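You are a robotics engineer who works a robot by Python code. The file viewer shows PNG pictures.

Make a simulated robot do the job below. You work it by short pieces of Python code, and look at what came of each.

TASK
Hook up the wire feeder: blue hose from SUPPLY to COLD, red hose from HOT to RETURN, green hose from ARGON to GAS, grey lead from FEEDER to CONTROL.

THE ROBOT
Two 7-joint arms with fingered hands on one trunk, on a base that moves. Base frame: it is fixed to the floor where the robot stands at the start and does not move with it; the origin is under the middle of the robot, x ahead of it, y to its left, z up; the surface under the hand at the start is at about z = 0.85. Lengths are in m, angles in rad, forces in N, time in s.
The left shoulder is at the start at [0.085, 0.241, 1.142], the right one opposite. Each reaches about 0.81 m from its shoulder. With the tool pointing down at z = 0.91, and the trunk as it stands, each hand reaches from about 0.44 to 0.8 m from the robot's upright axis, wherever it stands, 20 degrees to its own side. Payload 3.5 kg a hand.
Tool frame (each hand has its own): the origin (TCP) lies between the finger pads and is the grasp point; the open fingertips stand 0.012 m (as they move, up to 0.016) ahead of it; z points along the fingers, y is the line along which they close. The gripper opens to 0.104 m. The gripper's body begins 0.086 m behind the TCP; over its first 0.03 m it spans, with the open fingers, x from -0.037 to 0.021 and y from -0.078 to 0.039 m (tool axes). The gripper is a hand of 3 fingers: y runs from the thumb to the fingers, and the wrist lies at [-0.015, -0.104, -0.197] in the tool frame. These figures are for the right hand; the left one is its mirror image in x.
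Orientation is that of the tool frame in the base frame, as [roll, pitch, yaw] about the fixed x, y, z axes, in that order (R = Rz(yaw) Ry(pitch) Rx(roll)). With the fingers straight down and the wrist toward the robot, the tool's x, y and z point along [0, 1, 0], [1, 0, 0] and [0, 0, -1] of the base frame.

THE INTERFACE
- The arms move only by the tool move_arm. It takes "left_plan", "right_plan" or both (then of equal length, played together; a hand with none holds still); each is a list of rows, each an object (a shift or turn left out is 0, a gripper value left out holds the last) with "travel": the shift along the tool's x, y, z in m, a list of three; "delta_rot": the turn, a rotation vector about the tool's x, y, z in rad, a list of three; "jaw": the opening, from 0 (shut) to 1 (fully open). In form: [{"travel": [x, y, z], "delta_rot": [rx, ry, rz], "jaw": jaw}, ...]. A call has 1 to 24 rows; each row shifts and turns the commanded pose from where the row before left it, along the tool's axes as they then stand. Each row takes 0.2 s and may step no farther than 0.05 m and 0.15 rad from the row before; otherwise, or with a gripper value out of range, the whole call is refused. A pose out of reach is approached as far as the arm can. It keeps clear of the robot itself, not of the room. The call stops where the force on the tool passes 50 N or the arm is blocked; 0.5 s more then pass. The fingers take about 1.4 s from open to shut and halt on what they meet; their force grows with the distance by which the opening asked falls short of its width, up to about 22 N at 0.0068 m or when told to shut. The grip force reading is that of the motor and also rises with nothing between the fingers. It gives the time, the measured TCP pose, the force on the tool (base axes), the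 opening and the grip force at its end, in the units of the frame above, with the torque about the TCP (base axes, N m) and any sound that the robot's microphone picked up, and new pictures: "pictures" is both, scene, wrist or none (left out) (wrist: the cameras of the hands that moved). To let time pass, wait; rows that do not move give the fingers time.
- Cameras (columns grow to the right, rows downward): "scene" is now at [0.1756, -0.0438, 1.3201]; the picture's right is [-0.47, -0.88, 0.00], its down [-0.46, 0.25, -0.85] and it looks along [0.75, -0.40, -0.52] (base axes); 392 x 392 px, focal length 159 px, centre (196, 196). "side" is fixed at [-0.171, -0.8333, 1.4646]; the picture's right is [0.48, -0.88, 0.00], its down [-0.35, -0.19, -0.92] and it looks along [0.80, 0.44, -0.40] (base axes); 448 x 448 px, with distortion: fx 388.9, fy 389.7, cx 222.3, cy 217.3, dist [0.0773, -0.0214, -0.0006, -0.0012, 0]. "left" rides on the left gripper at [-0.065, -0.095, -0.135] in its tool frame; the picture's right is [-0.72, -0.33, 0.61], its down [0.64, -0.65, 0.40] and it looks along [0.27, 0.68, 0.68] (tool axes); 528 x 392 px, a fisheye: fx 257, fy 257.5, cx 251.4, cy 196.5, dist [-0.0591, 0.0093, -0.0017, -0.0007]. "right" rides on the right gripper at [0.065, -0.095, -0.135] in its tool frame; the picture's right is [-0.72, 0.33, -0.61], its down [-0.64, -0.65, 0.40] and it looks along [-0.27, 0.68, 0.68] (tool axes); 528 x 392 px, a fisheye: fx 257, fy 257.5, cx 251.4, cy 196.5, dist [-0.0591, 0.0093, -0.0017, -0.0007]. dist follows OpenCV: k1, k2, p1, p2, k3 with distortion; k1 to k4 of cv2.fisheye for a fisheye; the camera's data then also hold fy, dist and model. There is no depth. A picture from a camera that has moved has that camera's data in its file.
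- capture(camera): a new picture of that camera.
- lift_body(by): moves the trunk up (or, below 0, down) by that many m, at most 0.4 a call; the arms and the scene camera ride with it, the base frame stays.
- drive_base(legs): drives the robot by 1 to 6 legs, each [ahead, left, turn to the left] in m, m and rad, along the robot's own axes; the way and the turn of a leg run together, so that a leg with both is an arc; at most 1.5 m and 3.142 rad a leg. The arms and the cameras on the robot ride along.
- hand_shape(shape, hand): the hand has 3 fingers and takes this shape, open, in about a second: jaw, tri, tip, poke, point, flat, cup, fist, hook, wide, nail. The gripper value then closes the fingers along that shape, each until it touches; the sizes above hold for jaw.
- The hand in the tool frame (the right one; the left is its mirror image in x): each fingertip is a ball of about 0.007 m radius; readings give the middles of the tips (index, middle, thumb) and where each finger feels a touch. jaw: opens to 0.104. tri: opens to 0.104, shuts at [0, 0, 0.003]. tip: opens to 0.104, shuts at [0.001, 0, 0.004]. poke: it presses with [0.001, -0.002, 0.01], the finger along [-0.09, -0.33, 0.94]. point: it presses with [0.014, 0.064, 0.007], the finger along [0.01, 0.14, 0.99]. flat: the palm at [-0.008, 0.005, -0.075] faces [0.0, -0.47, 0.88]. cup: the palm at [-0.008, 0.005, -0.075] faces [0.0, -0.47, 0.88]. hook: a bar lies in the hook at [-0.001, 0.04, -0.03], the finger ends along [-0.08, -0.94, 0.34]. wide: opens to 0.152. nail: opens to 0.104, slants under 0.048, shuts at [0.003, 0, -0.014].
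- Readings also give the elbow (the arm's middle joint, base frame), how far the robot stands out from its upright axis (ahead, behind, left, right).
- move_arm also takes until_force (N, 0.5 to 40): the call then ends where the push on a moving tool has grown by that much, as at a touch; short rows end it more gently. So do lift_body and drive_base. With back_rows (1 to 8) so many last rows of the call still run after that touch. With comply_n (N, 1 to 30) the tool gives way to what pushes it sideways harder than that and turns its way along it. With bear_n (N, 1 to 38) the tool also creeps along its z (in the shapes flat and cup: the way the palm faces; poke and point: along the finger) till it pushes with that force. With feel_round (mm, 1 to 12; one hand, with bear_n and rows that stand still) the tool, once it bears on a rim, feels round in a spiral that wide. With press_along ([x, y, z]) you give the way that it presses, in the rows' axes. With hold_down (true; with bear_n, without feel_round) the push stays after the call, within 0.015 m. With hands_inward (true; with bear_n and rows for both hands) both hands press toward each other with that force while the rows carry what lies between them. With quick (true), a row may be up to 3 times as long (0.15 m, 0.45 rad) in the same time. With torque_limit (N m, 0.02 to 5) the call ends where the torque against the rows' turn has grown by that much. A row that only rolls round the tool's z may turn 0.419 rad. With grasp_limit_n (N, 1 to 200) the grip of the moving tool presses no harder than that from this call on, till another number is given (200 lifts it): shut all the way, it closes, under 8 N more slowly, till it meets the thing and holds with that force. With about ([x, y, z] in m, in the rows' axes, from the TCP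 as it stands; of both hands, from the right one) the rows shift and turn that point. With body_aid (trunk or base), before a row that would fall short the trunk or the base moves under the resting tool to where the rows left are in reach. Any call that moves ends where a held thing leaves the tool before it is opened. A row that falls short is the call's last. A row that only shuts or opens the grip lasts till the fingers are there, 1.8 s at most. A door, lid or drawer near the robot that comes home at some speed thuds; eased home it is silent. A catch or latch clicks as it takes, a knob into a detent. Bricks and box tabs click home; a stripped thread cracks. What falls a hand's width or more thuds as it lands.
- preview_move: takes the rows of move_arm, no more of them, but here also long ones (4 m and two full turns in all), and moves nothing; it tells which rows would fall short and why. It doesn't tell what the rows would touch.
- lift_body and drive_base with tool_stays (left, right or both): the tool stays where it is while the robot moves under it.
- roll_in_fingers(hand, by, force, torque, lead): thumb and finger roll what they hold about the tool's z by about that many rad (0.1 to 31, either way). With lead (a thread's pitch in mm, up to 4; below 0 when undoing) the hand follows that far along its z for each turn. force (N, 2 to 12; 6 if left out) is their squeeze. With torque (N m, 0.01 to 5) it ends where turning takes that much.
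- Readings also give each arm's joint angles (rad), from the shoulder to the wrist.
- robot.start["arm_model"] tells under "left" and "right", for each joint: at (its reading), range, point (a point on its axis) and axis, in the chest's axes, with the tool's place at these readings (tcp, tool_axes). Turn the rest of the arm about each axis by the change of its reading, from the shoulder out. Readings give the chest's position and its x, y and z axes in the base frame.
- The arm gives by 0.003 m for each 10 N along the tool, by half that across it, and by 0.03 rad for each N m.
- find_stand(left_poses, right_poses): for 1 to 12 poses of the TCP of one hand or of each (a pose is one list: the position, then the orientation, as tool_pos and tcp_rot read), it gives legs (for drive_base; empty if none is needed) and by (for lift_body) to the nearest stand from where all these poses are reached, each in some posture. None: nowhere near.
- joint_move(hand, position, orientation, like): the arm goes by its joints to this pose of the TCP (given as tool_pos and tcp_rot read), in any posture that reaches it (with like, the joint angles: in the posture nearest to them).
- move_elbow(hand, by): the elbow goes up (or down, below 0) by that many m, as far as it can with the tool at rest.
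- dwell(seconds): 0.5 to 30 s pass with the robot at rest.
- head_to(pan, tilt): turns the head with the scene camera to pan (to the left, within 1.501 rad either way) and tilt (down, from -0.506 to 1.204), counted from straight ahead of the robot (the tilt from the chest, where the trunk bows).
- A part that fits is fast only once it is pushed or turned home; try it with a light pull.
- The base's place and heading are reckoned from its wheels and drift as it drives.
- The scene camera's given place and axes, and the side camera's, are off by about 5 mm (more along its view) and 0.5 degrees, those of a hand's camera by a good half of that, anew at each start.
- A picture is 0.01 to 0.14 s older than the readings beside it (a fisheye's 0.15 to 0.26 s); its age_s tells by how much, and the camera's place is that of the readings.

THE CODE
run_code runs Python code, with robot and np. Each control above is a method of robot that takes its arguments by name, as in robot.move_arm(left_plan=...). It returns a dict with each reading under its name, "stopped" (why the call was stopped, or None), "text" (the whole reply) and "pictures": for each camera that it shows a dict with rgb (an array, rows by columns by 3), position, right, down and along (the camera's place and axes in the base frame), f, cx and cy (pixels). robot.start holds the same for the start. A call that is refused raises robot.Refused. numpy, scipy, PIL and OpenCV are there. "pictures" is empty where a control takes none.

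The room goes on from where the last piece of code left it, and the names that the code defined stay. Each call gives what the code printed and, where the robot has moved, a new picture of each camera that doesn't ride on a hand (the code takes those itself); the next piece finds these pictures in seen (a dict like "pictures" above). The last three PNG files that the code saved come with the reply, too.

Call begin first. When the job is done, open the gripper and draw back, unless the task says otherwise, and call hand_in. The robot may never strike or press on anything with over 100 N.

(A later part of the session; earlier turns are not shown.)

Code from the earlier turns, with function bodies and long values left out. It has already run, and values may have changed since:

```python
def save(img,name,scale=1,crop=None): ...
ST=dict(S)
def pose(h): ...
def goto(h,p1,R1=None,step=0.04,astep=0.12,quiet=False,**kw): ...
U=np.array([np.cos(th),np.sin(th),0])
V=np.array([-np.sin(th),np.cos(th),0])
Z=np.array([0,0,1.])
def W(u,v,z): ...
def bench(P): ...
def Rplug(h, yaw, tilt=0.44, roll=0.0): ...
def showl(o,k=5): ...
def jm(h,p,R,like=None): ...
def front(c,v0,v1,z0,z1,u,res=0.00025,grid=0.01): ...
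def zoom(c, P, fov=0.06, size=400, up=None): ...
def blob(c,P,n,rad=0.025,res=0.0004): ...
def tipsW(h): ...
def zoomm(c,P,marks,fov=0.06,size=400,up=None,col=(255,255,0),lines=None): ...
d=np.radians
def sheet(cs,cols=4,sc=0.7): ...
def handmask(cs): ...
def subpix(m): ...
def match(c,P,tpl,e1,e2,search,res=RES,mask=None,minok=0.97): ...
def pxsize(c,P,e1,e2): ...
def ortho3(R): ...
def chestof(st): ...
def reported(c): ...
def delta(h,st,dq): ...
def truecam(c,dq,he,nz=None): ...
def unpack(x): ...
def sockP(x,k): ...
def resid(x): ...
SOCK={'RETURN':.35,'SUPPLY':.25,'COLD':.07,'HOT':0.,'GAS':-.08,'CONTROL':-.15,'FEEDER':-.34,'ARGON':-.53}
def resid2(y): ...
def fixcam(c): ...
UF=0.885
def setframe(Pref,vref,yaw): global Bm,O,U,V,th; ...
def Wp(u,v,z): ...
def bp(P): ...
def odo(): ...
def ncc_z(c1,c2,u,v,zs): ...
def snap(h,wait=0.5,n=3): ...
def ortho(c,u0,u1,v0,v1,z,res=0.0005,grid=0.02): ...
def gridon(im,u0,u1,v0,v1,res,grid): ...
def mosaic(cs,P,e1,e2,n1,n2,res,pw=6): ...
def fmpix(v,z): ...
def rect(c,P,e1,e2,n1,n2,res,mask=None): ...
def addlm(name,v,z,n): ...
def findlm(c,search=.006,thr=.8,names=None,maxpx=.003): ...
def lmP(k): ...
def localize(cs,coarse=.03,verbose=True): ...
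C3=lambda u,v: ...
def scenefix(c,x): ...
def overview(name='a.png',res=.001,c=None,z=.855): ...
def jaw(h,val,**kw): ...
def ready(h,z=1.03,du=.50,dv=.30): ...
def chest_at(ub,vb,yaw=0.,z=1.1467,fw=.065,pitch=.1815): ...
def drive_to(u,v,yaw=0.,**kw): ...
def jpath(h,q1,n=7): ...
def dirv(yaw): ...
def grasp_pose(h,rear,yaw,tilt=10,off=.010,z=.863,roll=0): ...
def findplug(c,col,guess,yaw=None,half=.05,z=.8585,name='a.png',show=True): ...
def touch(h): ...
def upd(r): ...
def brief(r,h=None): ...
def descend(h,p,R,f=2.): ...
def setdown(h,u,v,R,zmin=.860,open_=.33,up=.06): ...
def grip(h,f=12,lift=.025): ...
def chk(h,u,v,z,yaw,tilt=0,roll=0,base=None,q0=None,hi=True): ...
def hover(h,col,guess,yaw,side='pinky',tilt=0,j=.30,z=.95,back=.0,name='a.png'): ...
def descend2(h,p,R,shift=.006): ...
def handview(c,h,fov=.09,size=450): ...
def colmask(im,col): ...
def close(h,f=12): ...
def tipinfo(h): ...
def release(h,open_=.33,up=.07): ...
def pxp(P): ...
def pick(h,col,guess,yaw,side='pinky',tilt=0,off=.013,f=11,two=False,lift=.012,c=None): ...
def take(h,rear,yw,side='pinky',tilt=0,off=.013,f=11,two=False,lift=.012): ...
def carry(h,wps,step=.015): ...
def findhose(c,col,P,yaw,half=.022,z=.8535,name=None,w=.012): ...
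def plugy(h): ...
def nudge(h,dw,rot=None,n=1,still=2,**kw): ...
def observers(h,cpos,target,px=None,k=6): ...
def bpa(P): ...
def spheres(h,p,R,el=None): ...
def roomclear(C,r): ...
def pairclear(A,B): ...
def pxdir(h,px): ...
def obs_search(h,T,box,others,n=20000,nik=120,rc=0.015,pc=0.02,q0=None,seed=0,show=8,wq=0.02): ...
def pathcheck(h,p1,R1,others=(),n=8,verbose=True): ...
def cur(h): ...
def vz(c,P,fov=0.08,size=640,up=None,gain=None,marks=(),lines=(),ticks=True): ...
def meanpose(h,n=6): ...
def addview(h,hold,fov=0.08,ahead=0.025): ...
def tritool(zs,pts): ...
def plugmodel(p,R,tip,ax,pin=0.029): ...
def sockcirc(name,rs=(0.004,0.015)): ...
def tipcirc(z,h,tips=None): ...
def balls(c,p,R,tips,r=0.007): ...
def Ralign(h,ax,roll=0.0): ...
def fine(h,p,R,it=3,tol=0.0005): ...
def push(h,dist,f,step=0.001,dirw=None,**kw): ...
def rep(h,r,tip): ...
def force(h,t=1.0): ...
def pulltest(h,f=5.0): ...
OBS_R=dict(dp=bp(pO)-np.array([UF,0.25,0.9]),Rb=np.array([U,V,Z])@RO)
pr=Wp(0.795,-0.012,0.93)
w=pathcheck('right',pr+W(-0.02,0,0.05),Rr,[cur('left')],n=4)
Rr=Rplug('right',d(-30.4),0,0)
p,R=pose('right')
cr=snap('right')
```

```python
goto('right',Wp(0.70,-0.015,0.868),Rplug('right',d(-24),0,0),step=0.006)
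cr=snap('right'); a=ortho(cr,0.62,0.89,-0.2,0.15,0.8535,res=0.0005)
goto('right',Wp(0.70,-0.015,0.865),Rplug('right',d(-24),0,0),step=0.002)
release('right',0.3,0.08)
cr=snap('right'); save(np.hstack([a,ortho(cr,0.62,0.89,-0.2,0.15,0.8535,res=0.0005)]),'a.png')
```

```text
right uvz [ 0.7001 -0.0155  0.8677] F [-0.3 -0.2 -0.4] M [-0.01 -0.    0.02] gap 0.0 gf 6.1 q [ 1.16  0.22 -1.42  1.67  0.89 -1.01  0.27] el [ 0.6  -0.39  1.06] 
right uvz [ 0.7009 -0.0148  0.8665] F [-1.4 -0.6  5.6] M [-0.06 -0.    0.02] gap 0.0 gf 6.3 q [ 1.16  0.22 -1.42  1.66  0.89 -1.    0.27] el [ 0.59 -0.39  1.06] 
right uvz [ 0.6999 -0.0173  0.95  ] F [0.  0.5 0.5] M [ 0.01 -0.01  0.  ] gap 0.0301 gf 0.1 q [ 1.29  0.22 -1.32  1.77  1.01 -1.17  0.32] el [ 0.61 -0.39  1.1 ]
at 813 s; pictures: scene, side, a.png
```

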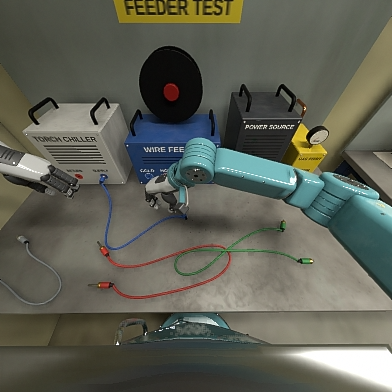

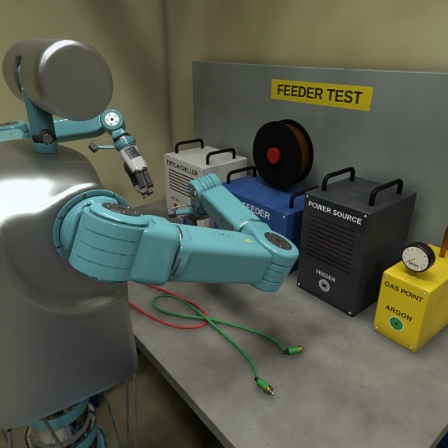

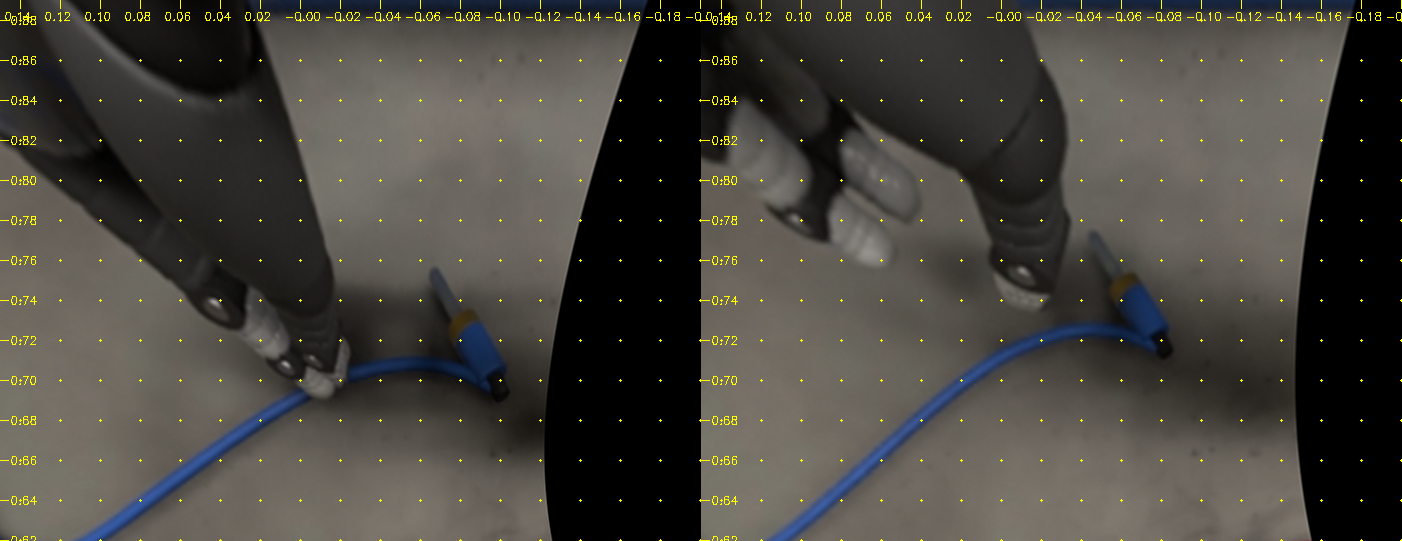

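```python
goto('right',Wp(0.70,-0.33,1.04),Rplug('right',d(-15),d(10),0))
print(chk('left',0.74,-0.065,0.863,30,0,0))
res=hover('left','blue',np.array([0.724,-0.077]),30,tilt=0,j=0.28); print(res)
```

```text
pan, tilt': [0.0, 0.901], 'pictures': {'scene': {'position': array([ 0.1756, -0.0438,  1.3201]), 'right': array([-0.472 , -0.8816,  0.    ]), 'down': array([-0.459 ,  0.2457, -0.8538]), 'along': array([ 0.7527, -0.403 , -0.5206]), 'f': 158.9, 'cx': 196.0, 'cy': 196.0, 'age_s': 0.047, 'rgb': array([[[ 91,  86,  60],
        [ 91,  86,  60],
        [ 90,  86,  59],
        ...,
        [119, 111,  79],
        [119, 110,  79],
        [120, 112,  81]],

       [[ 90,  85,  59],
        [ 91,  86,  60],
        [ 91,  87,  60],
        ...,
        [119, 111,  79],
        [119, 111,  80],
        [121, 113,  82]],

       [[ 90,  86,  59],
        [ 91,  86,  60],
        [ 89,  85,  59],
        ...,
        [119, 112,  80],
        [121, 113,  82],
        [121, 113,  82]],

       ...,

       [[ 79,  75,  52],
        [ 79,  74,  53],
        [ 78,  73,  51],
        ...,
        [ 18,  28,  23],
        [ 17,  27,  22],
        [ 18,  28,  23]],

       [[ 80,  75,  53],
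        [ 78,  74,  52],
        [ 78,  73,  52],
        ...,
        [ 16,  27,  22],
        [ 17,  28,  23],
        [ 18,  29,  23]],

       [[ 78,  73,  52],
        [ 79,  74,  54],
        [ 79,  74,  53],
        ...,
        [ 16,  27,  22],
        [ 18,  29,  24],
        [ 17,  28,  23]]], shape=(392, 392, 3), dtype=uint8)}, 'right': {'position': array([ 0.2357, -0.4046,  1.5205]), 'right': array([ 0.3276, -0.7186,  0.6134]), 'down': array([-0.6525, -0.6416, -0.4032]), 'along': array([ 0.6833, -0.2682, -0.6791]), 'f': 257.0, 'cx': 251.4, 'cy': 196.5, 'fy': 257.5, 'dist': array([-0.0591,  0.0093, -0.0017, -0.0007]), 'model': 'fisheye', 'age_s': 0.165, 'rgb': array([[[0, 0, 2],
        [0, 0, 1],
        [0, 0, 0],
        ...,
        [0, 0, 0],
        [0, 0, 1],
        [0, 0, 0]],

       [[1, 1, 1],
        [0, 0, 0],
        [0, 0, 0],
        ...,
        [1, 1, 0],
        [0, 0, 0],
        [0, 0, 0]],

       [[1, 1, 1],
        [0, 0, 0],
        [0, 0, 0],
        ...,
        [0, 0, 0],
        [0, 0, 0],
        [0, 0, 0]],

       ...,

       [[1, 0, 1],
        [0, 0, 0],
        [0, 0, 0],
        ...,
        [0, 0, 0],
        [0, 0, 1],
        [0, 0, 1]],

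       [[1, 0, 1],
        [0, 0, 0],
        [0, 0, 0],
        ...,
        [0, 0, 0],
        [0, 0, 0],
        [0, 0, 1]],

       [[1, 0, 2],
        [0, 0, 0],
        [0, 1, 0],
        ...,
        [0, 0, 0],
        [0, 0, 0],
        [1, 1, 2]]], shape=(392, 528, 3), dtype=uint8)}, 'left': {'position': array([ 0.3732, -0.1248,  1.4993]), 'right': array([-0.3246, -0.7204, -0.613 ]), 'down': array([-0.6521,  0.6399, -0.4067]), 'along': array([ 0.6852,  0.2677, -0.6773]), 'f': 257.0, 'cx': 251.4, 'cy': 196.5, 'fy': 257.5, 'dist': array([-0.0591,  0.0093, -0.0017, -0.0007]), 'model': 'fisheye', 'age_s': 0.216, 'rgb': array([[[1, 0, 0],
        [0, 0, 0],
        [0, 0, 0],
        ...,
        [1, 2, 1],
        [1, 2, 1],
        [0, 2, 1]],

       [[2, 2, 1],
        [1, 0, 0],
        [0, 0, 0],
        ...,
        [0, 0, 0],
        [0, 0, 0],
        [0, 1, 1]],

       [[0, 1, 0],
        [0, 0, 0],
        [0, 0, 0],
        ...,
        [1, 0, 1],
        [1, 0, 1],
        [1, 2, 2]],

       ...,

       [[0, 1, 0],
        [0, 0, 0],
        [0, 0, 0],
        ...,
        [0, 0, 0],
        [1, 1, 1],
        [0, 0, 0]],

       [[0, 0, 0],
        [0, 0, 0],
        [0, 0, 0],
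        ...,
        [0, 0, 0],
        [0, 0, 0],
        [0, 0, 0]],

       [[0, 0, 0],
        [0, 0, 0],
        [0, 0, 0],
        ...,
        [0, 0, 0],
        [1, 1, 0],
        [1, 0, 0]]], shape=(392, 528, 3), dtype=uint8)}, 'side': {'position': array([-0.171 , -0.8333,  1.4646]), 'right': array([ 0.4791, -0.8778,  0.    ]), 'down': array([-0.3529, -0.1926, -0.9156]), 'along': array([ 0.8037,  0.4387, -0.402 ]), 'f': 388.9, 'cx': 222.3, 'cy': 217.3, 'fy': 389.7, 'dist': array([ 0.0773, -0.0214, -0.0006, -0.0012,  0.    ]), 'model': 'radial', 'age_s': 0.027, 'rgb': array([[[ 43,  62,  62],
        [ 37,  57,  57],
        [ 26,  47,  47],
        ...,
        [132, 129,  91],
        [133, 130,  93],
        [133, 129,  92]],

       [[ 34,  53,  52],
        [ 26,  46,  46],
        [ 21,  43,  43],
        ...,
        [133, 129,  92],
        [133, 130,  93],
        [133, 129,  92]],

       [[ 26,  43,  44],
        [ 26,  45,  46],
        [ 30,  52,  53],
        ...,
        [133, 130,  92],
        [135, 132,  94],
        [134, 131,  94]],

       ...,

       [[ 54,  55,  49],
        [ 67,  66,  54],
        [ 80,  76,  60],
        ...,
        [  8,  15,  31],
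        [  8,  15,  31],
        [  9,  16,  33]],

       [[ 55,  55,  50],
        [ 65,  63,  53],
        [ 81,  77,  62],
        ...,
        [  7,  15,  31],
        [  8,  15,  31],
        [  8,  16,  32]],

       [[ 57,  58,  53],
        [ 62,  60,  50],
        [ 78,  74,  60],
        ...,
        [  8,  16,  31],
        [  8,  16,  31],
        [  8,  16,  30]]], shape=(448, 448, 3), dtype=uint8)}}, 'right hand out of reach, approached as far as the arm can': 'row 1', "right joints allow a turn about the tool's z of": [1.047, -2.967], "left joints allow a turn about the tool's z of": [2.967, -2.793], 'stopped in row 7 (left hand)': "the force on the tool changed by as much as was asked; the commanded pose now lies on the row's line, as far along as the tool got", 'stopped in row 1 (left hand)': 'the held thing left the tool; the commanded pose is now the measured one', 'stopped in row 8 (left hand)': "the force on the tool changed by as much as was asked; the commanded pose now lies on the row's line, as far along as the tool got", 'stopped in row 8 (right hand)': "the force on the tool changed by as much as was asked; the commanded pose now lies on the row's line, as far along as the tool got", 'stopped in row 7 (right hand)': "the force on the tool changed by as much as was asked; the commanded pose now lies on the row's line, as far along as the tool got", 'stopped in row 9 (right hand)': "the force on the tool changed by as much as was asked; the commanded pose now lies on the row's line, as far along as the tool got", 'left hand out of reach, approached as far as the arm can': 'row 3 (row 3: joint 6, 7 at its end (1 is at the shoulder); short by 0.019 m and 0.0 rad)', 'stopped in row 3 (left hand)': "the force on the tool changed by as much as was asked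; the commanded pose now lies on the row's line, as far along as the tool got", 'stopped in row 5 (left hand)': "the force on the tool changed by as much as was asked; the commanded pose now lies on the row's line, as far along as the tool got", 'stopped in row 6 (left hand)': "the force on the tool changed by as much as was asked; the commanded pose now lies on the row's line, as far along as the tool got", 'heard': 'snap', 'stopped in row 9 (left hand)': "the force on the tool changed by as much as was asked; the commanded pose now lies on the row's line, as far along as the tool got", 'stopped in row 6 (right hand)': "the force on the tool changed by as much as was asked; the commanded pose now lies on the row's line, as far along as the tool got", 'stopped in row 2 (left hand)': "the force on the tool changed by as much as was asked; the commanded pose now lies on the row's line, as far along as the tool got", 'left_mean force': [-0.02, -0.07, -0.26], 'right_mean force': [0.2, -0.15, 0.0]}, 'raw': {'position': array([ 0.5834, -0.2604,  1.0849]), 'right': array([-0.7568,  0.2198, -0.6156]), 'down': array([ 0.5409,  0.7393, -0.4011]), 'along': array([ 0.3669, -0.6364, -0.6784])}, 'rep': (array([ 0.6622, -0.3441,  0.9507]), array([[ 0.9894,  0.1454,  0.0048],
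       [ 0.1454, -0.9894,  0.0031],
       [ 0.0052, -0.0024, -1.    ]])), 'ttool': (array([ 0.6622, -0.3441,  0.9507]), array([[ 0.9894,  0.1454,  0.0048],
       [ 0.1454, -0.9894,  0.0031],
       [ 0.0052, -0.0024, -1.    ]]))}, (array([ 0.7206, -0.0763]), np.float64(34.225923294525074)))
at 818 s; pictures: scene, side, a.png
```

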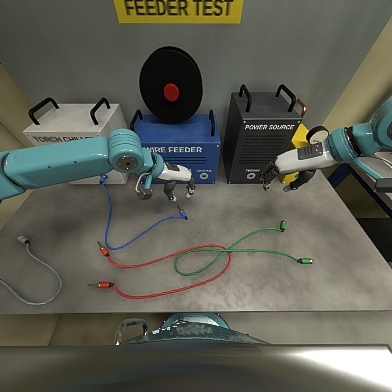

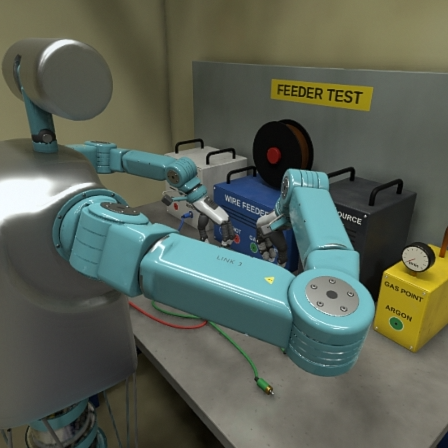

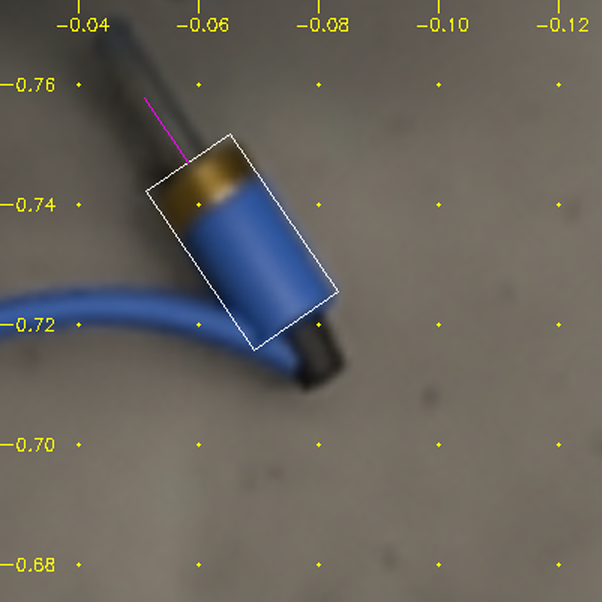

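```python
rear=np.array([0.7206,-0.0763]); yw=34.2
dv=dirv(yw); lv=dirv(yw+90)
print(dv)
Rg=Rplug('left',d(yw),d(10),0)
def g3(x): 
    x=np.asarray(x); return x if len(x)==3 else W(x[0],x[1],0)
D3=g3(dv); L3=g3(lv)
P0=Wp(rear[0],rear[1],0.8635)
descend('left',P0+D3*0.030-L3*0.002,Rg)
p,R=pose('left'); print(bp(p))
r=goto('left',P0+D3*0.012-L3*0.002+Z*0.001,Rg,step=0.002,until_force=3)
cl=snap('left'); save(cl['rgb'],'l.png',2); print(findplug(cl,'blue',rear,yw,name='a.png'))
```

```text
[0.9755 0.22   0.    ]
left uvz [ 0.7484 -0.0621  0.8641] F [ 0.  -0.1  1.1] M [-0.04 -0.07  0.01] gap 0.0321 gf 0.0 q [ 1.32  0.58 -1.61  1.88  0.74 -0.92  0.49] el [0.58 0.27 1.11] [[-0.0127, 0.0229, 0.012], None, None]
STOPPED stopped in row 6 (left hand): the force on the tool changed by as much as was asked; the commanded pose now li
[ 0.7484 -0.0621  0.8641]
left uvz [ 0.7314 -0.0711  0.8646] F [-0.2 -0.6  0. ] M [-0.01  0.01  0.  ] gap 0.034 gf 0.0 q [ 1.3   0.56 -1.61  1.94  0.68 -0.97  0.55] el [0.59 0.27 1.11] 
blue rear [ 0.7118 -0.0836] yaw 31.4 score 1.09
(array([ 0.7118, -0.0836]), np.float64(31.40672817883967))
at 824 s; pictures: scene, side, l.png, a.png
```

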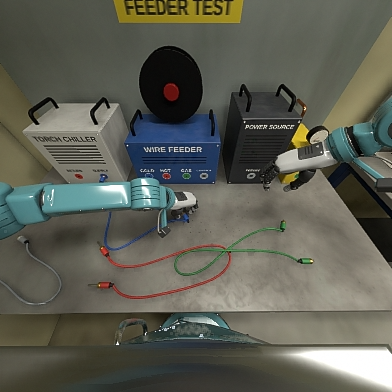

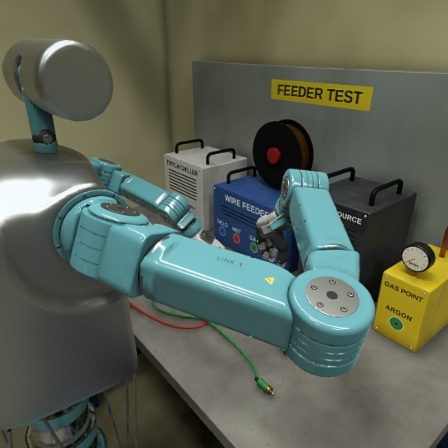

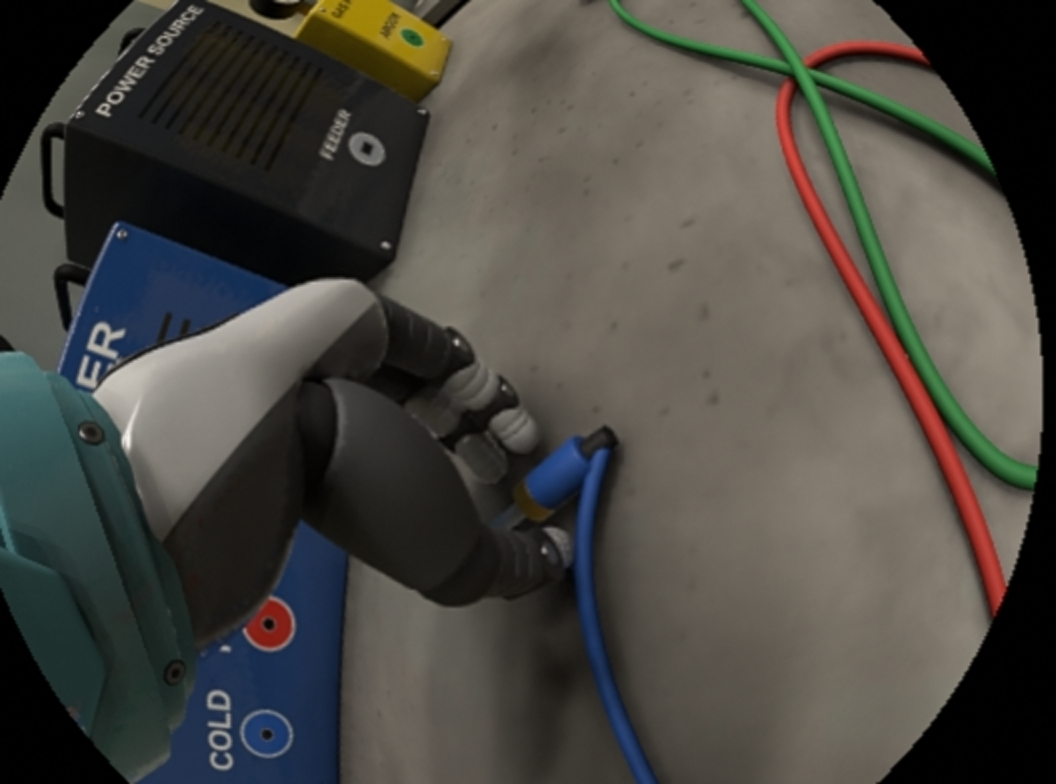

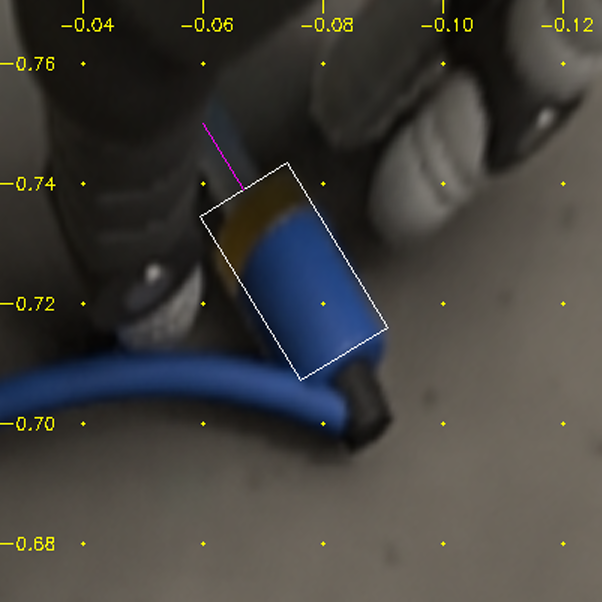

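```python
yw=31.4; D3=dirv(yw); L3=dirv(yw+90); Rg=Rplug('left',d(yw),d(10),0)
p,R=pose('left')
goto('left',p-D3*0.012-L3*0.002,Rg,step=0.002,until_force=3)
cl=snap('left'); rear,yw=findplug(cl,'blue',np.array([0.705,-0.087]),yw,name='a.png')
p,R=pose('left'); dd=p-Wp(rear[0],rear[1],p[2]); print('off',dd@dirv(yw),'lat',dd@dirv(yw+90))
```

```text
left uvz [ 0.7208 -0.0804  0.8649] F [-0.1 -0.3 -0.3] M [-0.    0.01  0.01] gap 0.034 gf 0.1 q [ 1.3   0.56 -1.62  1.95  0.7  -0.95  0.52] el [0.59 0.27 1.1 ] 
blue rear [ 0.7016 -0.0892] yaw 25.5 score 1.11
off 0.02124453124141596 lat -0.00019901610078274507
at 827 s; pictures: scene, side, a.png
```

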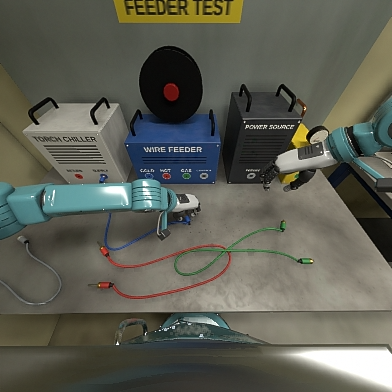

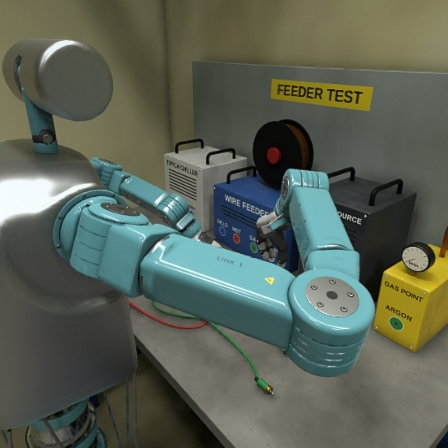

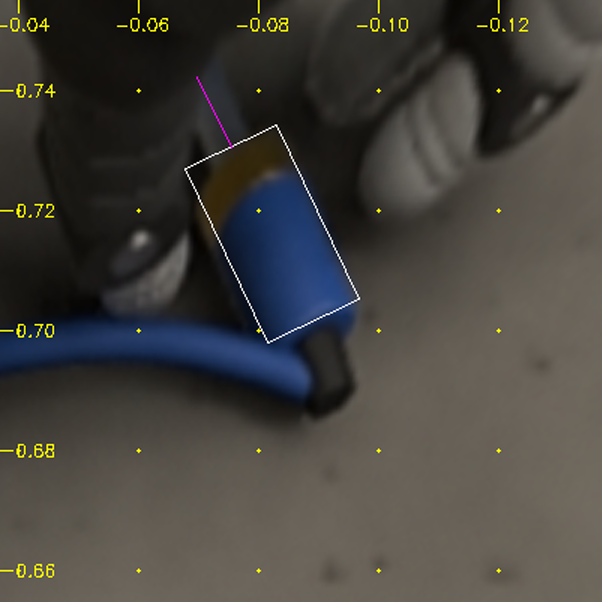

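```python
Rg=Rplug('left',d(yw),d(3),0); p,R=pose('left')
goto('left',p-dirv(yw+90)*0.001-dirv(yw)*0.002,Rg,step=0.002,astep=0.03)
p,R=pose('left'); goto('left',p-Z*0.004,Rg,step=0.0015,until_force=2)
close('left',10)
p,R=pose('left'); goto('left',p+Z*0.01,R,step=0.004); tipinfo('left')
carry('left',[(0.745,-0.02,0.875,10,3),(0.79,0.06,0.875,-5,3)])
cl=snap('left'); save(cl['rgb'],'l.png',2)
```

```text
left uvz [ 0.7197 -0.0817  0.8657] F [ 0.5  0.1 -0.9] M [ 0.04 -0.01  0.04] gap 0.0339 gf 0.1 q [ 1.34  0.58 -1.63  1.87  0.99 -0.8   0.29] el [0.59 0.27 1.12] 
left uvz [ 0.7207 -0.0815  0.8619] F [-0.5  0.   0.8] M [ 0.04  0.01 -0.02] gap 0.0339 gf 0.1 q [ 1.33  0.58 -1.63  1.86  0.98 -0.8   0.29] el [0.59 0.27 1.11] [None, None, [-0.0028, -0.0266, 0.0125]]
left uvz [ 0.7189 -0.0815  0.8619] F [0.4 0.2 1.2] M [-0.02  0.   -0.01] gap 0.016 gf 6.9 q [ 1.33  0.58 -1.63  1.86  0.98 -0.8   0.29] el [0.59 0.27 1.11] [[-0.0067, 0.0086, 0.003], [0.0076, 0.0105, 0.0039], [-0.0016, -0.007, 0.003]]
left uvz [ 0.7196 -0.0818  0.8707] F [-0.4  1.6 -0.7] M [-0.02 -0.02  0.01] gap 0.016 gf 6.9 q [ 1.35  0.58 -1.62  1.87  1.   -0.82  0.29] el [0.59 0.27 1.12] [[-0.0068, 0.0082, 0.0039], [0.0077, 0.0101, 0.0044], [-0.0018, -0.0058, 0.0034]]
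  tips [[-0.0074, 0.0152, 0.0031], [0.0095, 0.0131, 0.0035], [-0.0006, -0.0127, 0.002]]
left uvz [ 0.7474 -0.0205  0.8757] F [0.3 0.4 0.3] M [-0.07 -0.03 -0.01] gap 0.016 gf 7.5 q [ 1.41  0.69 -1.63  1.7   1.57 -0.75 -0.5 ] el [0.58 0.3  1.14] [[-0.0066, 0.01, 0.0046], [0.0067, 0.0098, 0.0037], [-0.0018, -0.0063, 0.0029]]
left uvz [0.7892 0.0593 0.8745] F [ 0.3 -0.4 -0.2] M [-0.    0.06  0.02] gap 0.016 gf 6.1 q [ 1.36  0.71 -1.48  1.36  1.93 -1.06 -1.23] el [0.57 0.31 1.13] [[-0.0075, 0.0084, 0.0041], [0.0064, 0.0098, 0.0047], [-0.0017, -0.0064, 0.0029]]
at 838 s; pictures: scene, side, l.png
```

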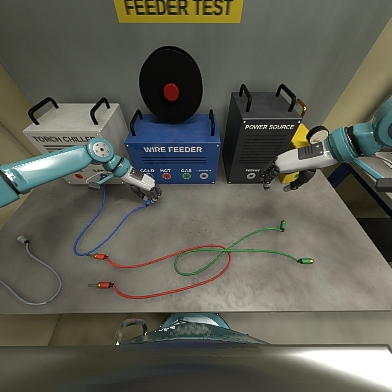

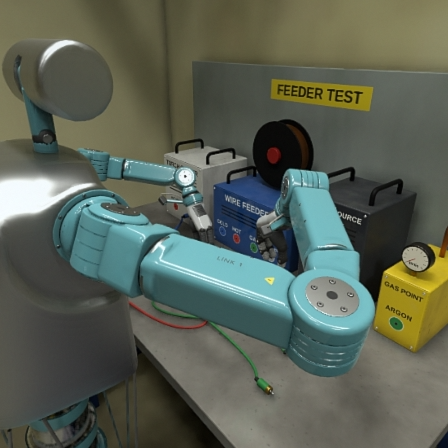

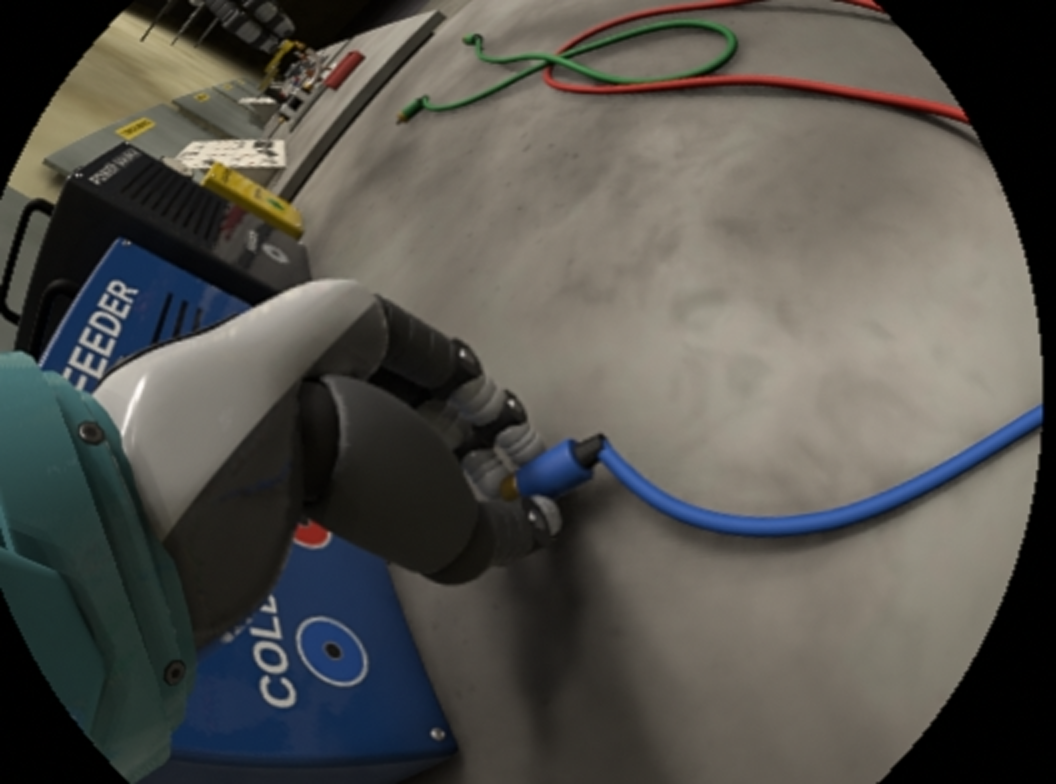

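```python
setdown('left',0.785,0.06,Rplug('left',d(-5),d(3),0),up=0.07)
c,(rear,yw)=hover('left','blue',np.array([0.765,0.06]),0,tilt=11,j=0.3)
overview('b.png')
```

```text
left uvz [0.7865 0.0593 0.8629] F [1.1 0.1 1.6] M [-0.01  0.01  0.  ] gap 0.0142 gf 8.0 q [ 1.35  0.71 -1.5   1.35  1.95 -1.02 -1.25] el [0.57 0.31 1.12] [[-0.0085, 0.01, 0.0053], [0.0077, 0.0086, 0.0042], [-0.0014, -0.0059, 0.0032]]
STOPPED stopped in row 8 (left hand): the force on the tool changed by as much as was asked; the commanded pose now li
left uvz [0.787  0.0596 0.9356] F [ 1.  -0.1 -0.5] M [ 0.01 -0.02  0.  ] gap 0.0337 gf 0.0 q [ 1.46  0.75 -1.45  1.46  1.95 -1.13 -1.11] el [0.57 0.32 1.16] 
left uvz [0.7843 0.0595 0.9488] F [ 0.3 -0.6 -0.3] M [0.03 0.01 0.01] gap 0.0337 gf 0.1 q [ 1.49  0.87 -1.49  1.68  1.82 -0.94 -0.97] el [0.55 0.35 1.16] 
blue rear [0.7643 0.0612] yaw -14.2 score 1.25
at 847 s; pictures: scene, side, a.png, b.png
```

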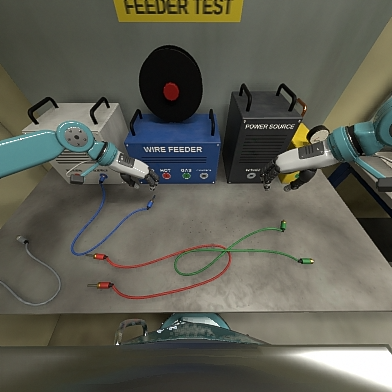

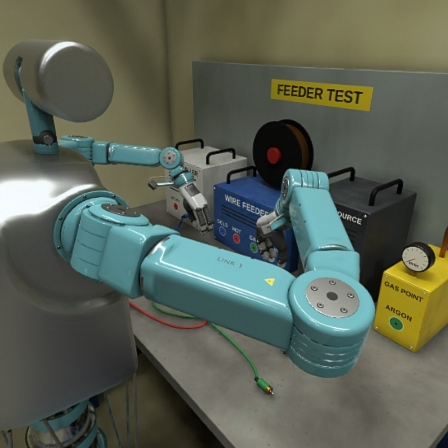

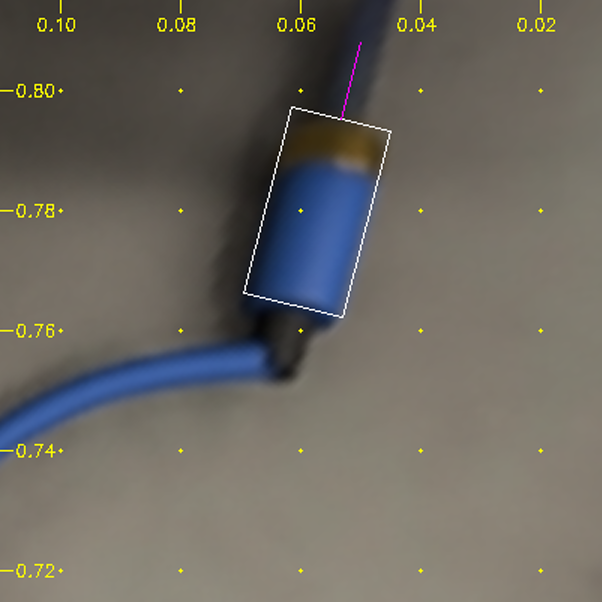

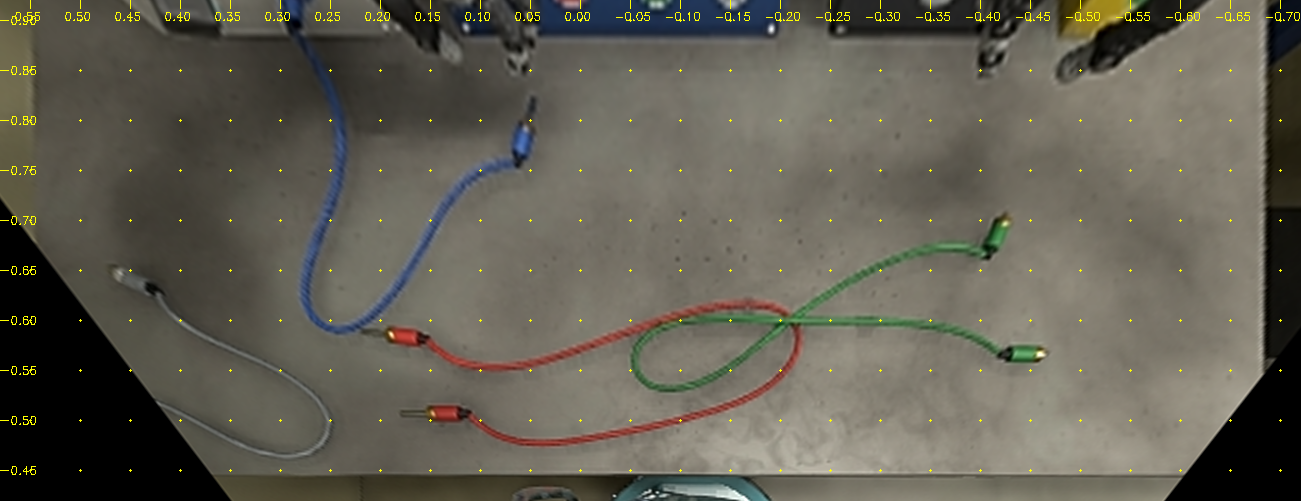

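```python
ok=take('left',rear,yw,tilt=11,off=0.013,f=10); print(ok)
if ok and ST['left_grip_force']>5:
    carry('left',[(0.785,0.065,0.90,0,12)])
    def obspose(name,O=OBS_R):
        return Wp(*(np.array([UF,SOCK[name],0.9])+O['dp'])), np.array([U,V,Z]).T@O['Rb']
    pO,RO=obspose('COLD')
    w=pathcheck('right',pO+W(-0.03,-0.03,0.08),RO,[cur('left')],verbose=False); print(w)
    if w>0.02:
        goto('right',pO+W(-0.03,-0.03,0.08),RO); goto('right',pO,RO,step=0.02)
        cr=snap('right'); cl=snap('left'); localize([cl,cr])
        z1=addview('right','left')
        p,R=pose('left'); R2=Rplug('left',0,d(12),d(-32))
        w=pathcheck('left',p+W(0.0,0.0,0.035),R2,[cur('right')],n=3)
        if w>0.012:
            goto('left',p+W(0.0,0.0,0.035),R2,step=0.01,astep=0.06)
            z2=addview('right','left')
            save(np.hstack([z1['im'],z2['im']]),'z.png'); save(z2['c']['rgb'],'r.png',2)
```

```text
left uvz [0.7762 0.0602 0.8648] F [-0.3 -0.   0.1] M [ 0.03  0.01 -0.02] gap 0.0337 gf 0.1 q [ 1.32  0.77 -1.48  1.46  1.92 -0.98 -1.42] el [0.56 0.32 1.12] [[-0.013, 0.0256, 0.0119], None, None]
STOPPED stopped in row 5 (left hand): the force on the tool changed by as much as was asked; the commanded pose now li
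left uvz [0.7763 0.0601 0.865 ] F [0.8 0.2 0.9] M [-0.01  0.05  0.02] gap 0.0099 gf 10.2 q [ 1.32  0.77 -1.48  1.46  1.92 -0.98 -1.42] el [0.56 0.32 1.12] [[-0.0101, 0.0076, 0.0068], [0.0084, 0.0074, 0.0047], [-0.0009, -0.0084, 0.0044]]
left uvz [0.7774 0.06   0.8759] F [0.1 0.2 0.6] M [ 0.   -0.01  0.  ] gap 0.0099 gf 9.9 q [ 1.34  0.78 -1.48  1.48  1.92 -1.   -1.4 ] el [0.56 0.33 1.13] [[-0.0091, 0.006, 0.0041], [0.0067, 0.0069, 0.0052], [-0.0014, -0.0085, 0.004]]
  tips [[-0.0102, 0.0107, 0.0037], [0.0077, 0.0122, 0.0027], [-0.0004, -0.0143, 0.0032]]
True
left uvz [0.7838 0.0651 0.8988] F [-0.1  0.5  0.3] M [-0.01 -0.02  0.01] gap 0.0099 gf 10.1 q [ 1.38  0.86 -1.5   1.64  1.77 -0.86 -1.03] el [0.54 0.34 1.15] [[-0.0095, 0.0058, 0.0051], [0.0075, 0.0071, 0.0047], [-0.0006, -0.0077, 0.0045]]
0.06437508079647258
right uvz [ 0.7223 -0.061   1.0044] F [ 0.4 -0.7  0.6] M [ 0.   -0.03  0.  ] gap 0.0301 gf 0.0 q [ 1.44  0.21 -1.22  1.48  1.49 -1.68  2.18] el [ 0.63 -0.39  1.14] 
right uvz [ 0.7478 -0.0292  0.9256] F [-0.4 -0.1 -0.6] M [ 0.01 -0.03  0.  ] gap 0.0301 gf 0.1 q [ 1.35  0.08 -1.28  1.21  1.37 -1.53  2.02] el [ 0.62 -0.35  1.11] 
loc n 4 shift [-0.0017  0.0012] dyaw -0.0007 med px 0.06 sd [0.0002 0.0002 0.0023]
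loc n 13 shift [-0.      0.0002] dyaw -0.0001 med px 0.10 sd [0.0001 0.0001 0.0013]
0.33 [0.785 0.064 0.911] e 0.000 m 0.87 rc 0.042 pc 0.024 [ 1.27  0.92 -1.37  1.61  1.99 -0.83 -1.25] [0.53 0.35 1.13]
0.67 [0.785 0.064 0.922] e 0.000 m 0.64 rc 0.050 pc 0.034 [ 1.14  0.94 -1.23  1.55  2.22 -0.85 -1.47] [0.51 0.36 1.11]
1.00 [0.785 0.064 0.934] e 0.000 m 0.44 rc 0.059 pc 0.043 [ 1.02  0.93 -1.1   1.47  2.42 -0.91 -1.66] [0.5  0.36 1.09]
left uvz [0.7872 0.0626 0.9357] F [-0.2  0.5 -0.2] M [ 0.01 -0.01 -0.01] gap 0.0083 gf 10.0 q [ 1.04  0.92 -1.13  1.46  2.44 -0.91 -1.66] el [0.51 0.35 1.1 ] [[-0.0095, 0.0069, 0.0044], [0.0089, 0.0072, 0.007], [-0.0004, -0.0077, 0.0037]]
at 868 s; pictures: scene, side, z.png, r.png
```

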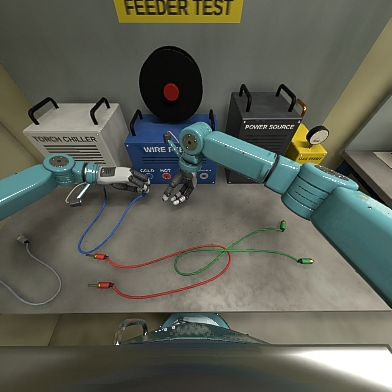

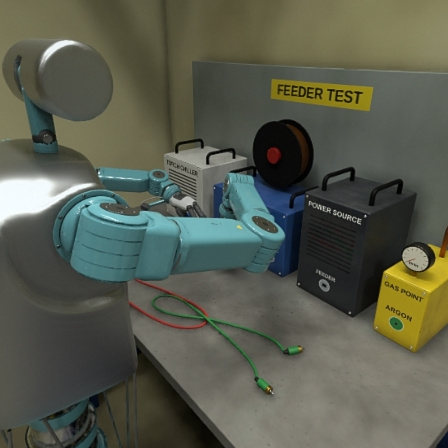

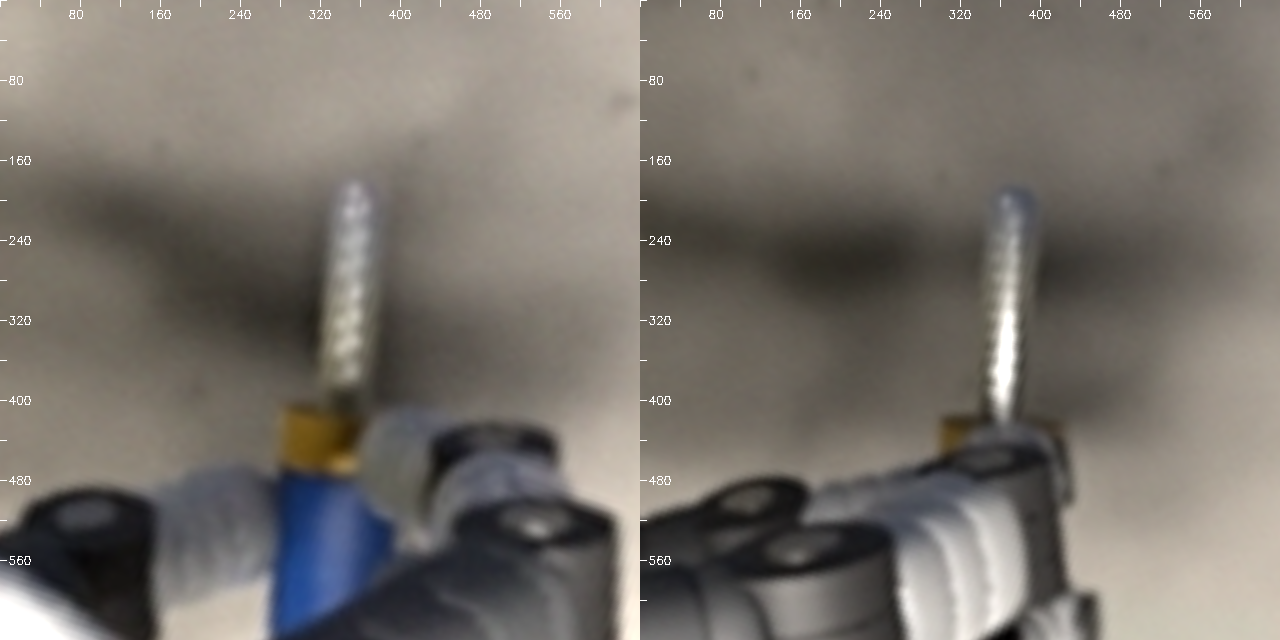

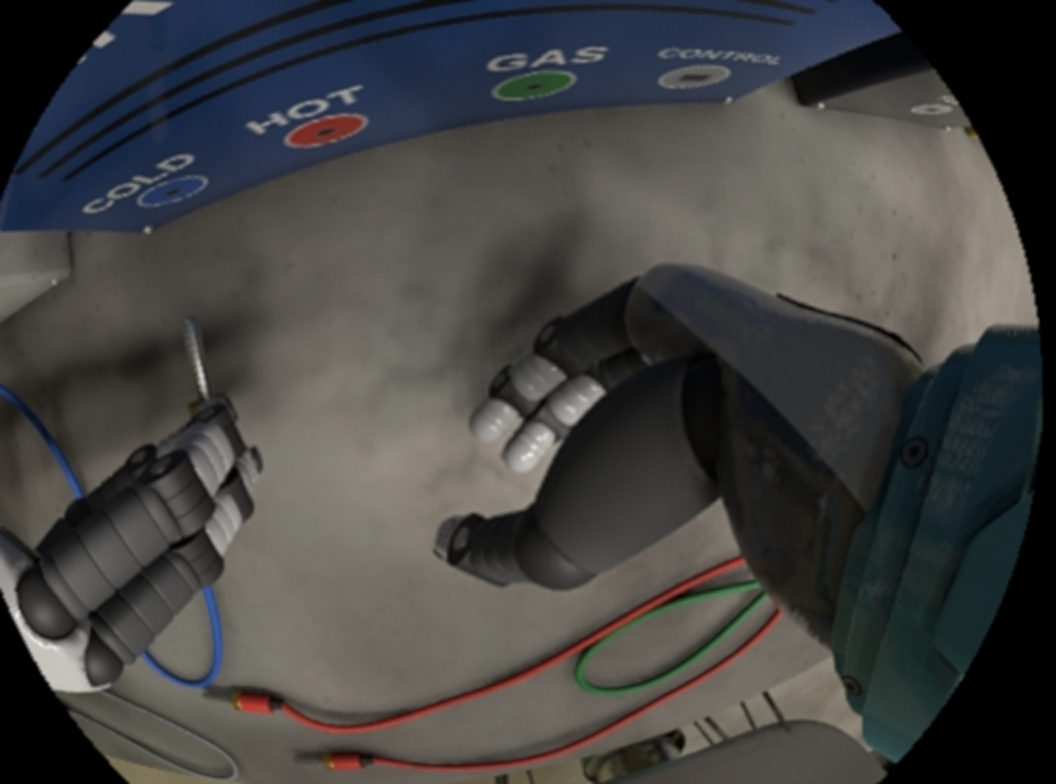

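```python
def measure(zs,tips_,bases):
    tip,e1=tritool(zs,tips_); bas,e2=tritool(zs,bases); ax=tip-bas; L=np.linalg.norm(ax); ax=ax/L
    print('tip',tip.round(4),e1,'base',bas.round(4),e2,'len %.4f'%L,'yaw/pitch',np.degrees(np.arcsin(ax[1:])).round(1)); return tip,ax
def lineup(h,obs,name,tip,ax,stand=0.006,roll=0.0,pin=0.029,RI=None):
    S_=Wp(UF,SOCK[name],0.9); RI=Ralign(h,ax,roll) if RI is None else RI; pI=S_-RI@tip
    goto(h,pI-U*(stand+0.018),RI,step=0.012,astep=0.08,quiet=True)
    goto(h,pI-U*stand,RI,step=0.006)
    z=addview(obs,h); p,R=z['tp']; print('tip now',bp(p+R@tip).round(4),bench(R@ax).round(3))
    a=vz(z['c'],S_-U*0.018,fov=0.07,lines=plugmodel(p,R,tip,ax,pin)+sockcirc(name)+[[S_,S_-U*stand]])
    save(np.hstack([a['raw'],a['im']]),'z.png'); return S_,RI,a
tip,ax=measure([z1,z2],[(357,178),(373,186)],[(343,408),(360,418)])
S_,RI,a=lineup('left','right','COLD',tip,ax)
```

```text
tip [0.0406 0.0021 0.0178] [np.float64(0.56), np.float64(0.56)] base [0.0122 0.0005 0.0108] [np.float64(0.5), np.float64(0.5)] len 0.0294 yaw/pitch [ 3.2 13.8]
left uvz [0.8343 0.0678 0.9077] F [ 1.  -0.6 -1.4] M [ 0.01 -0.03  0.02] gap 0.0086 gf 9.8 q [ 1.41  0.78 -1.48  1.44  1.82 -0.87 -1.1 ] el [0.56 0.32 1.15] [[-0.0088, 0.0066, 0.005], [0.0073, 0.006, 0.0065], [-0.0016, -0.0081, 0.0042]]
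tip now [0.8789 0.0689 0.8995] [ 1.     0.002 -0.   ]
at 871 s; pictures: scene, side, z.png
```

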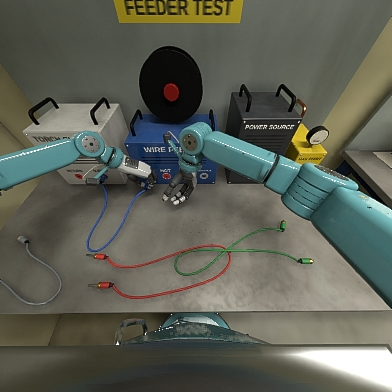

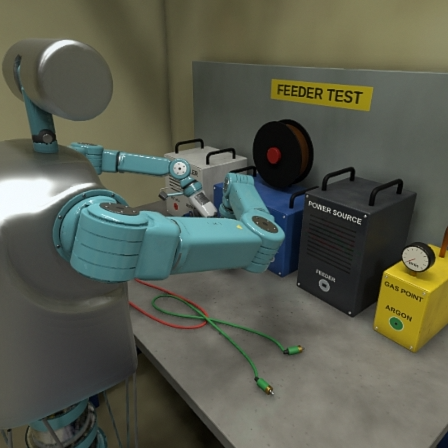

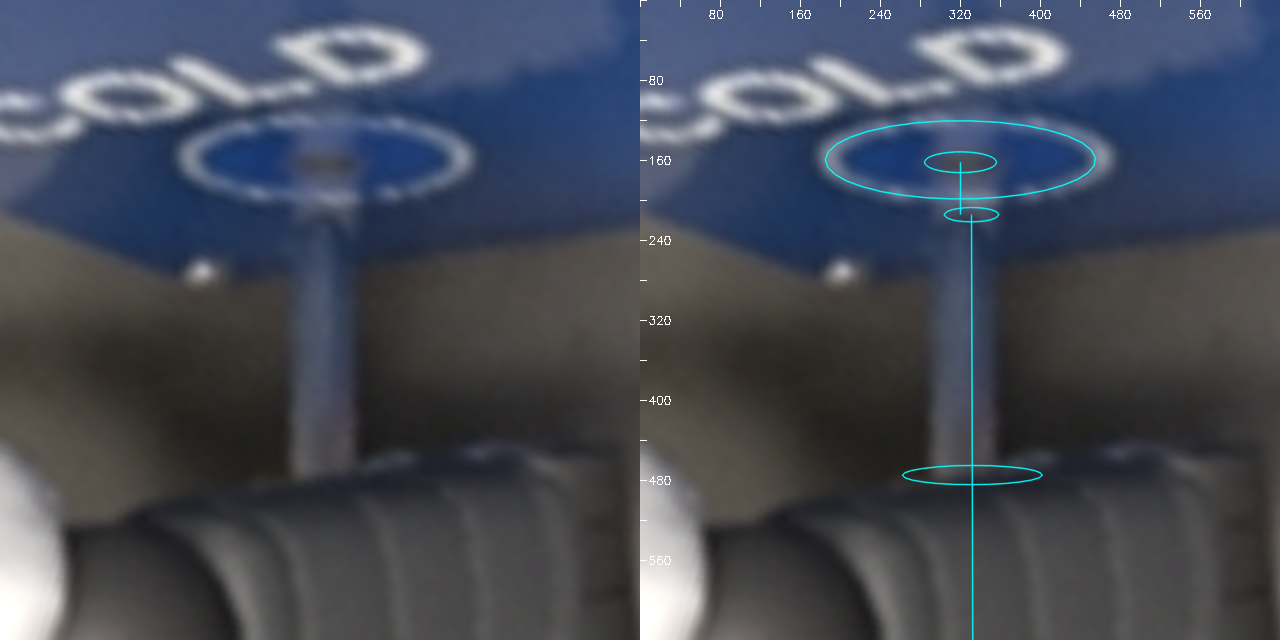

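```python
r=push('left',0.012,3); rep('left',r,tip)
def depth(h,tip): 
    p,R=pose(h); return bp(p+R@tip)[0]-UF
if depth('left',tip)>0.004:
    for k in range(6):
        F=bench(np.array(ST['left_contact_force']))
        r=push('left',0.003,max(2,9+F[0]),step=0.001); rep('left',r,tip)
        if r['stopped'] or depth('left',tip)>0.016 or bench(np.array(ST['left_contact_force']))[0]<-8.5: break
def look2(h,obs,name):
    S_=Wp(UF,SOCK[name],0.9); z=addview(obs,h); mk=[S_-U*x for x in (0.01,0.02,0.03,0.04,0.05)]
    a=vz(z['c'],S_-U*0.02,fov=0.08,size=560,lines=sockcirc(name),marks=mk); b=vz(z['own'],S_-U*0.03,fov=0.08,size=560,lines=sockcirc(name),marks=mk)
    save(np.hstack([a['im'],b['im']]),'z.png'); return a,b
look2('left','right','COLD');
```

```text
tip [0.8906 0.0695 0.9006] F [-0.3  0.1  0.7] M [ 0.01 -0.02  0.03] gap 0.0083 gf 9.0 [[-0.0081, 0.0066, 0.0053], [0.0086, 0.0063, 0.0068], [-0.0007, -0.0089, 0.0051]] | stop: None | heard: None
 tip [0.8947 0.0703 0.9007] F [0.3 1.4 0.5] M [-0.01 -0.    0.02] gap 0.0083 gf 10.2 [[-0.0085, 0.0063, 0.0049], [0.0083, 0.0073, 0.0069], [-0.0006, -0.0084, 0.0051]] | stop: None | heard: None
 tip [0.8962 0.0695 0.9006] F [-3.  -0.3  0.4] M [-0.   -0.04  0.02] gap 0.0082 gf 10.3 [[-0.0089, 0.007, 0.0048], [0.0093, 0.0067, 0.0072], [-0.0008, -0.0077, 0.0052]] | stop: None | heard: None
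 tip [0.8967 0.0684 0.9007] F [-6.4  1.5  0.9] M [0.02 0.03 0.06] gap 0.0082 gf 9.5 [[-0.0085, 0.0065, 0.0049], [0.009, 0.0056, 0.0074], [-0.0011, -0.0076, 0.0046]] | stop: None | heard: None
 tip [0.9031 0.069  0.9007] F [-3.9  0.4 -1.5] M [-0.02 -0.01  0.01] gap 0.008 gf 10.3 [[-0.0091, 0.0062, 0.0046], [0.0094, 0.0066, 0.0072], [0.0003, -0.0081, 0.0046]] | stop: None | heard: None
at 880 s; pictures: scene, side, z.png
```

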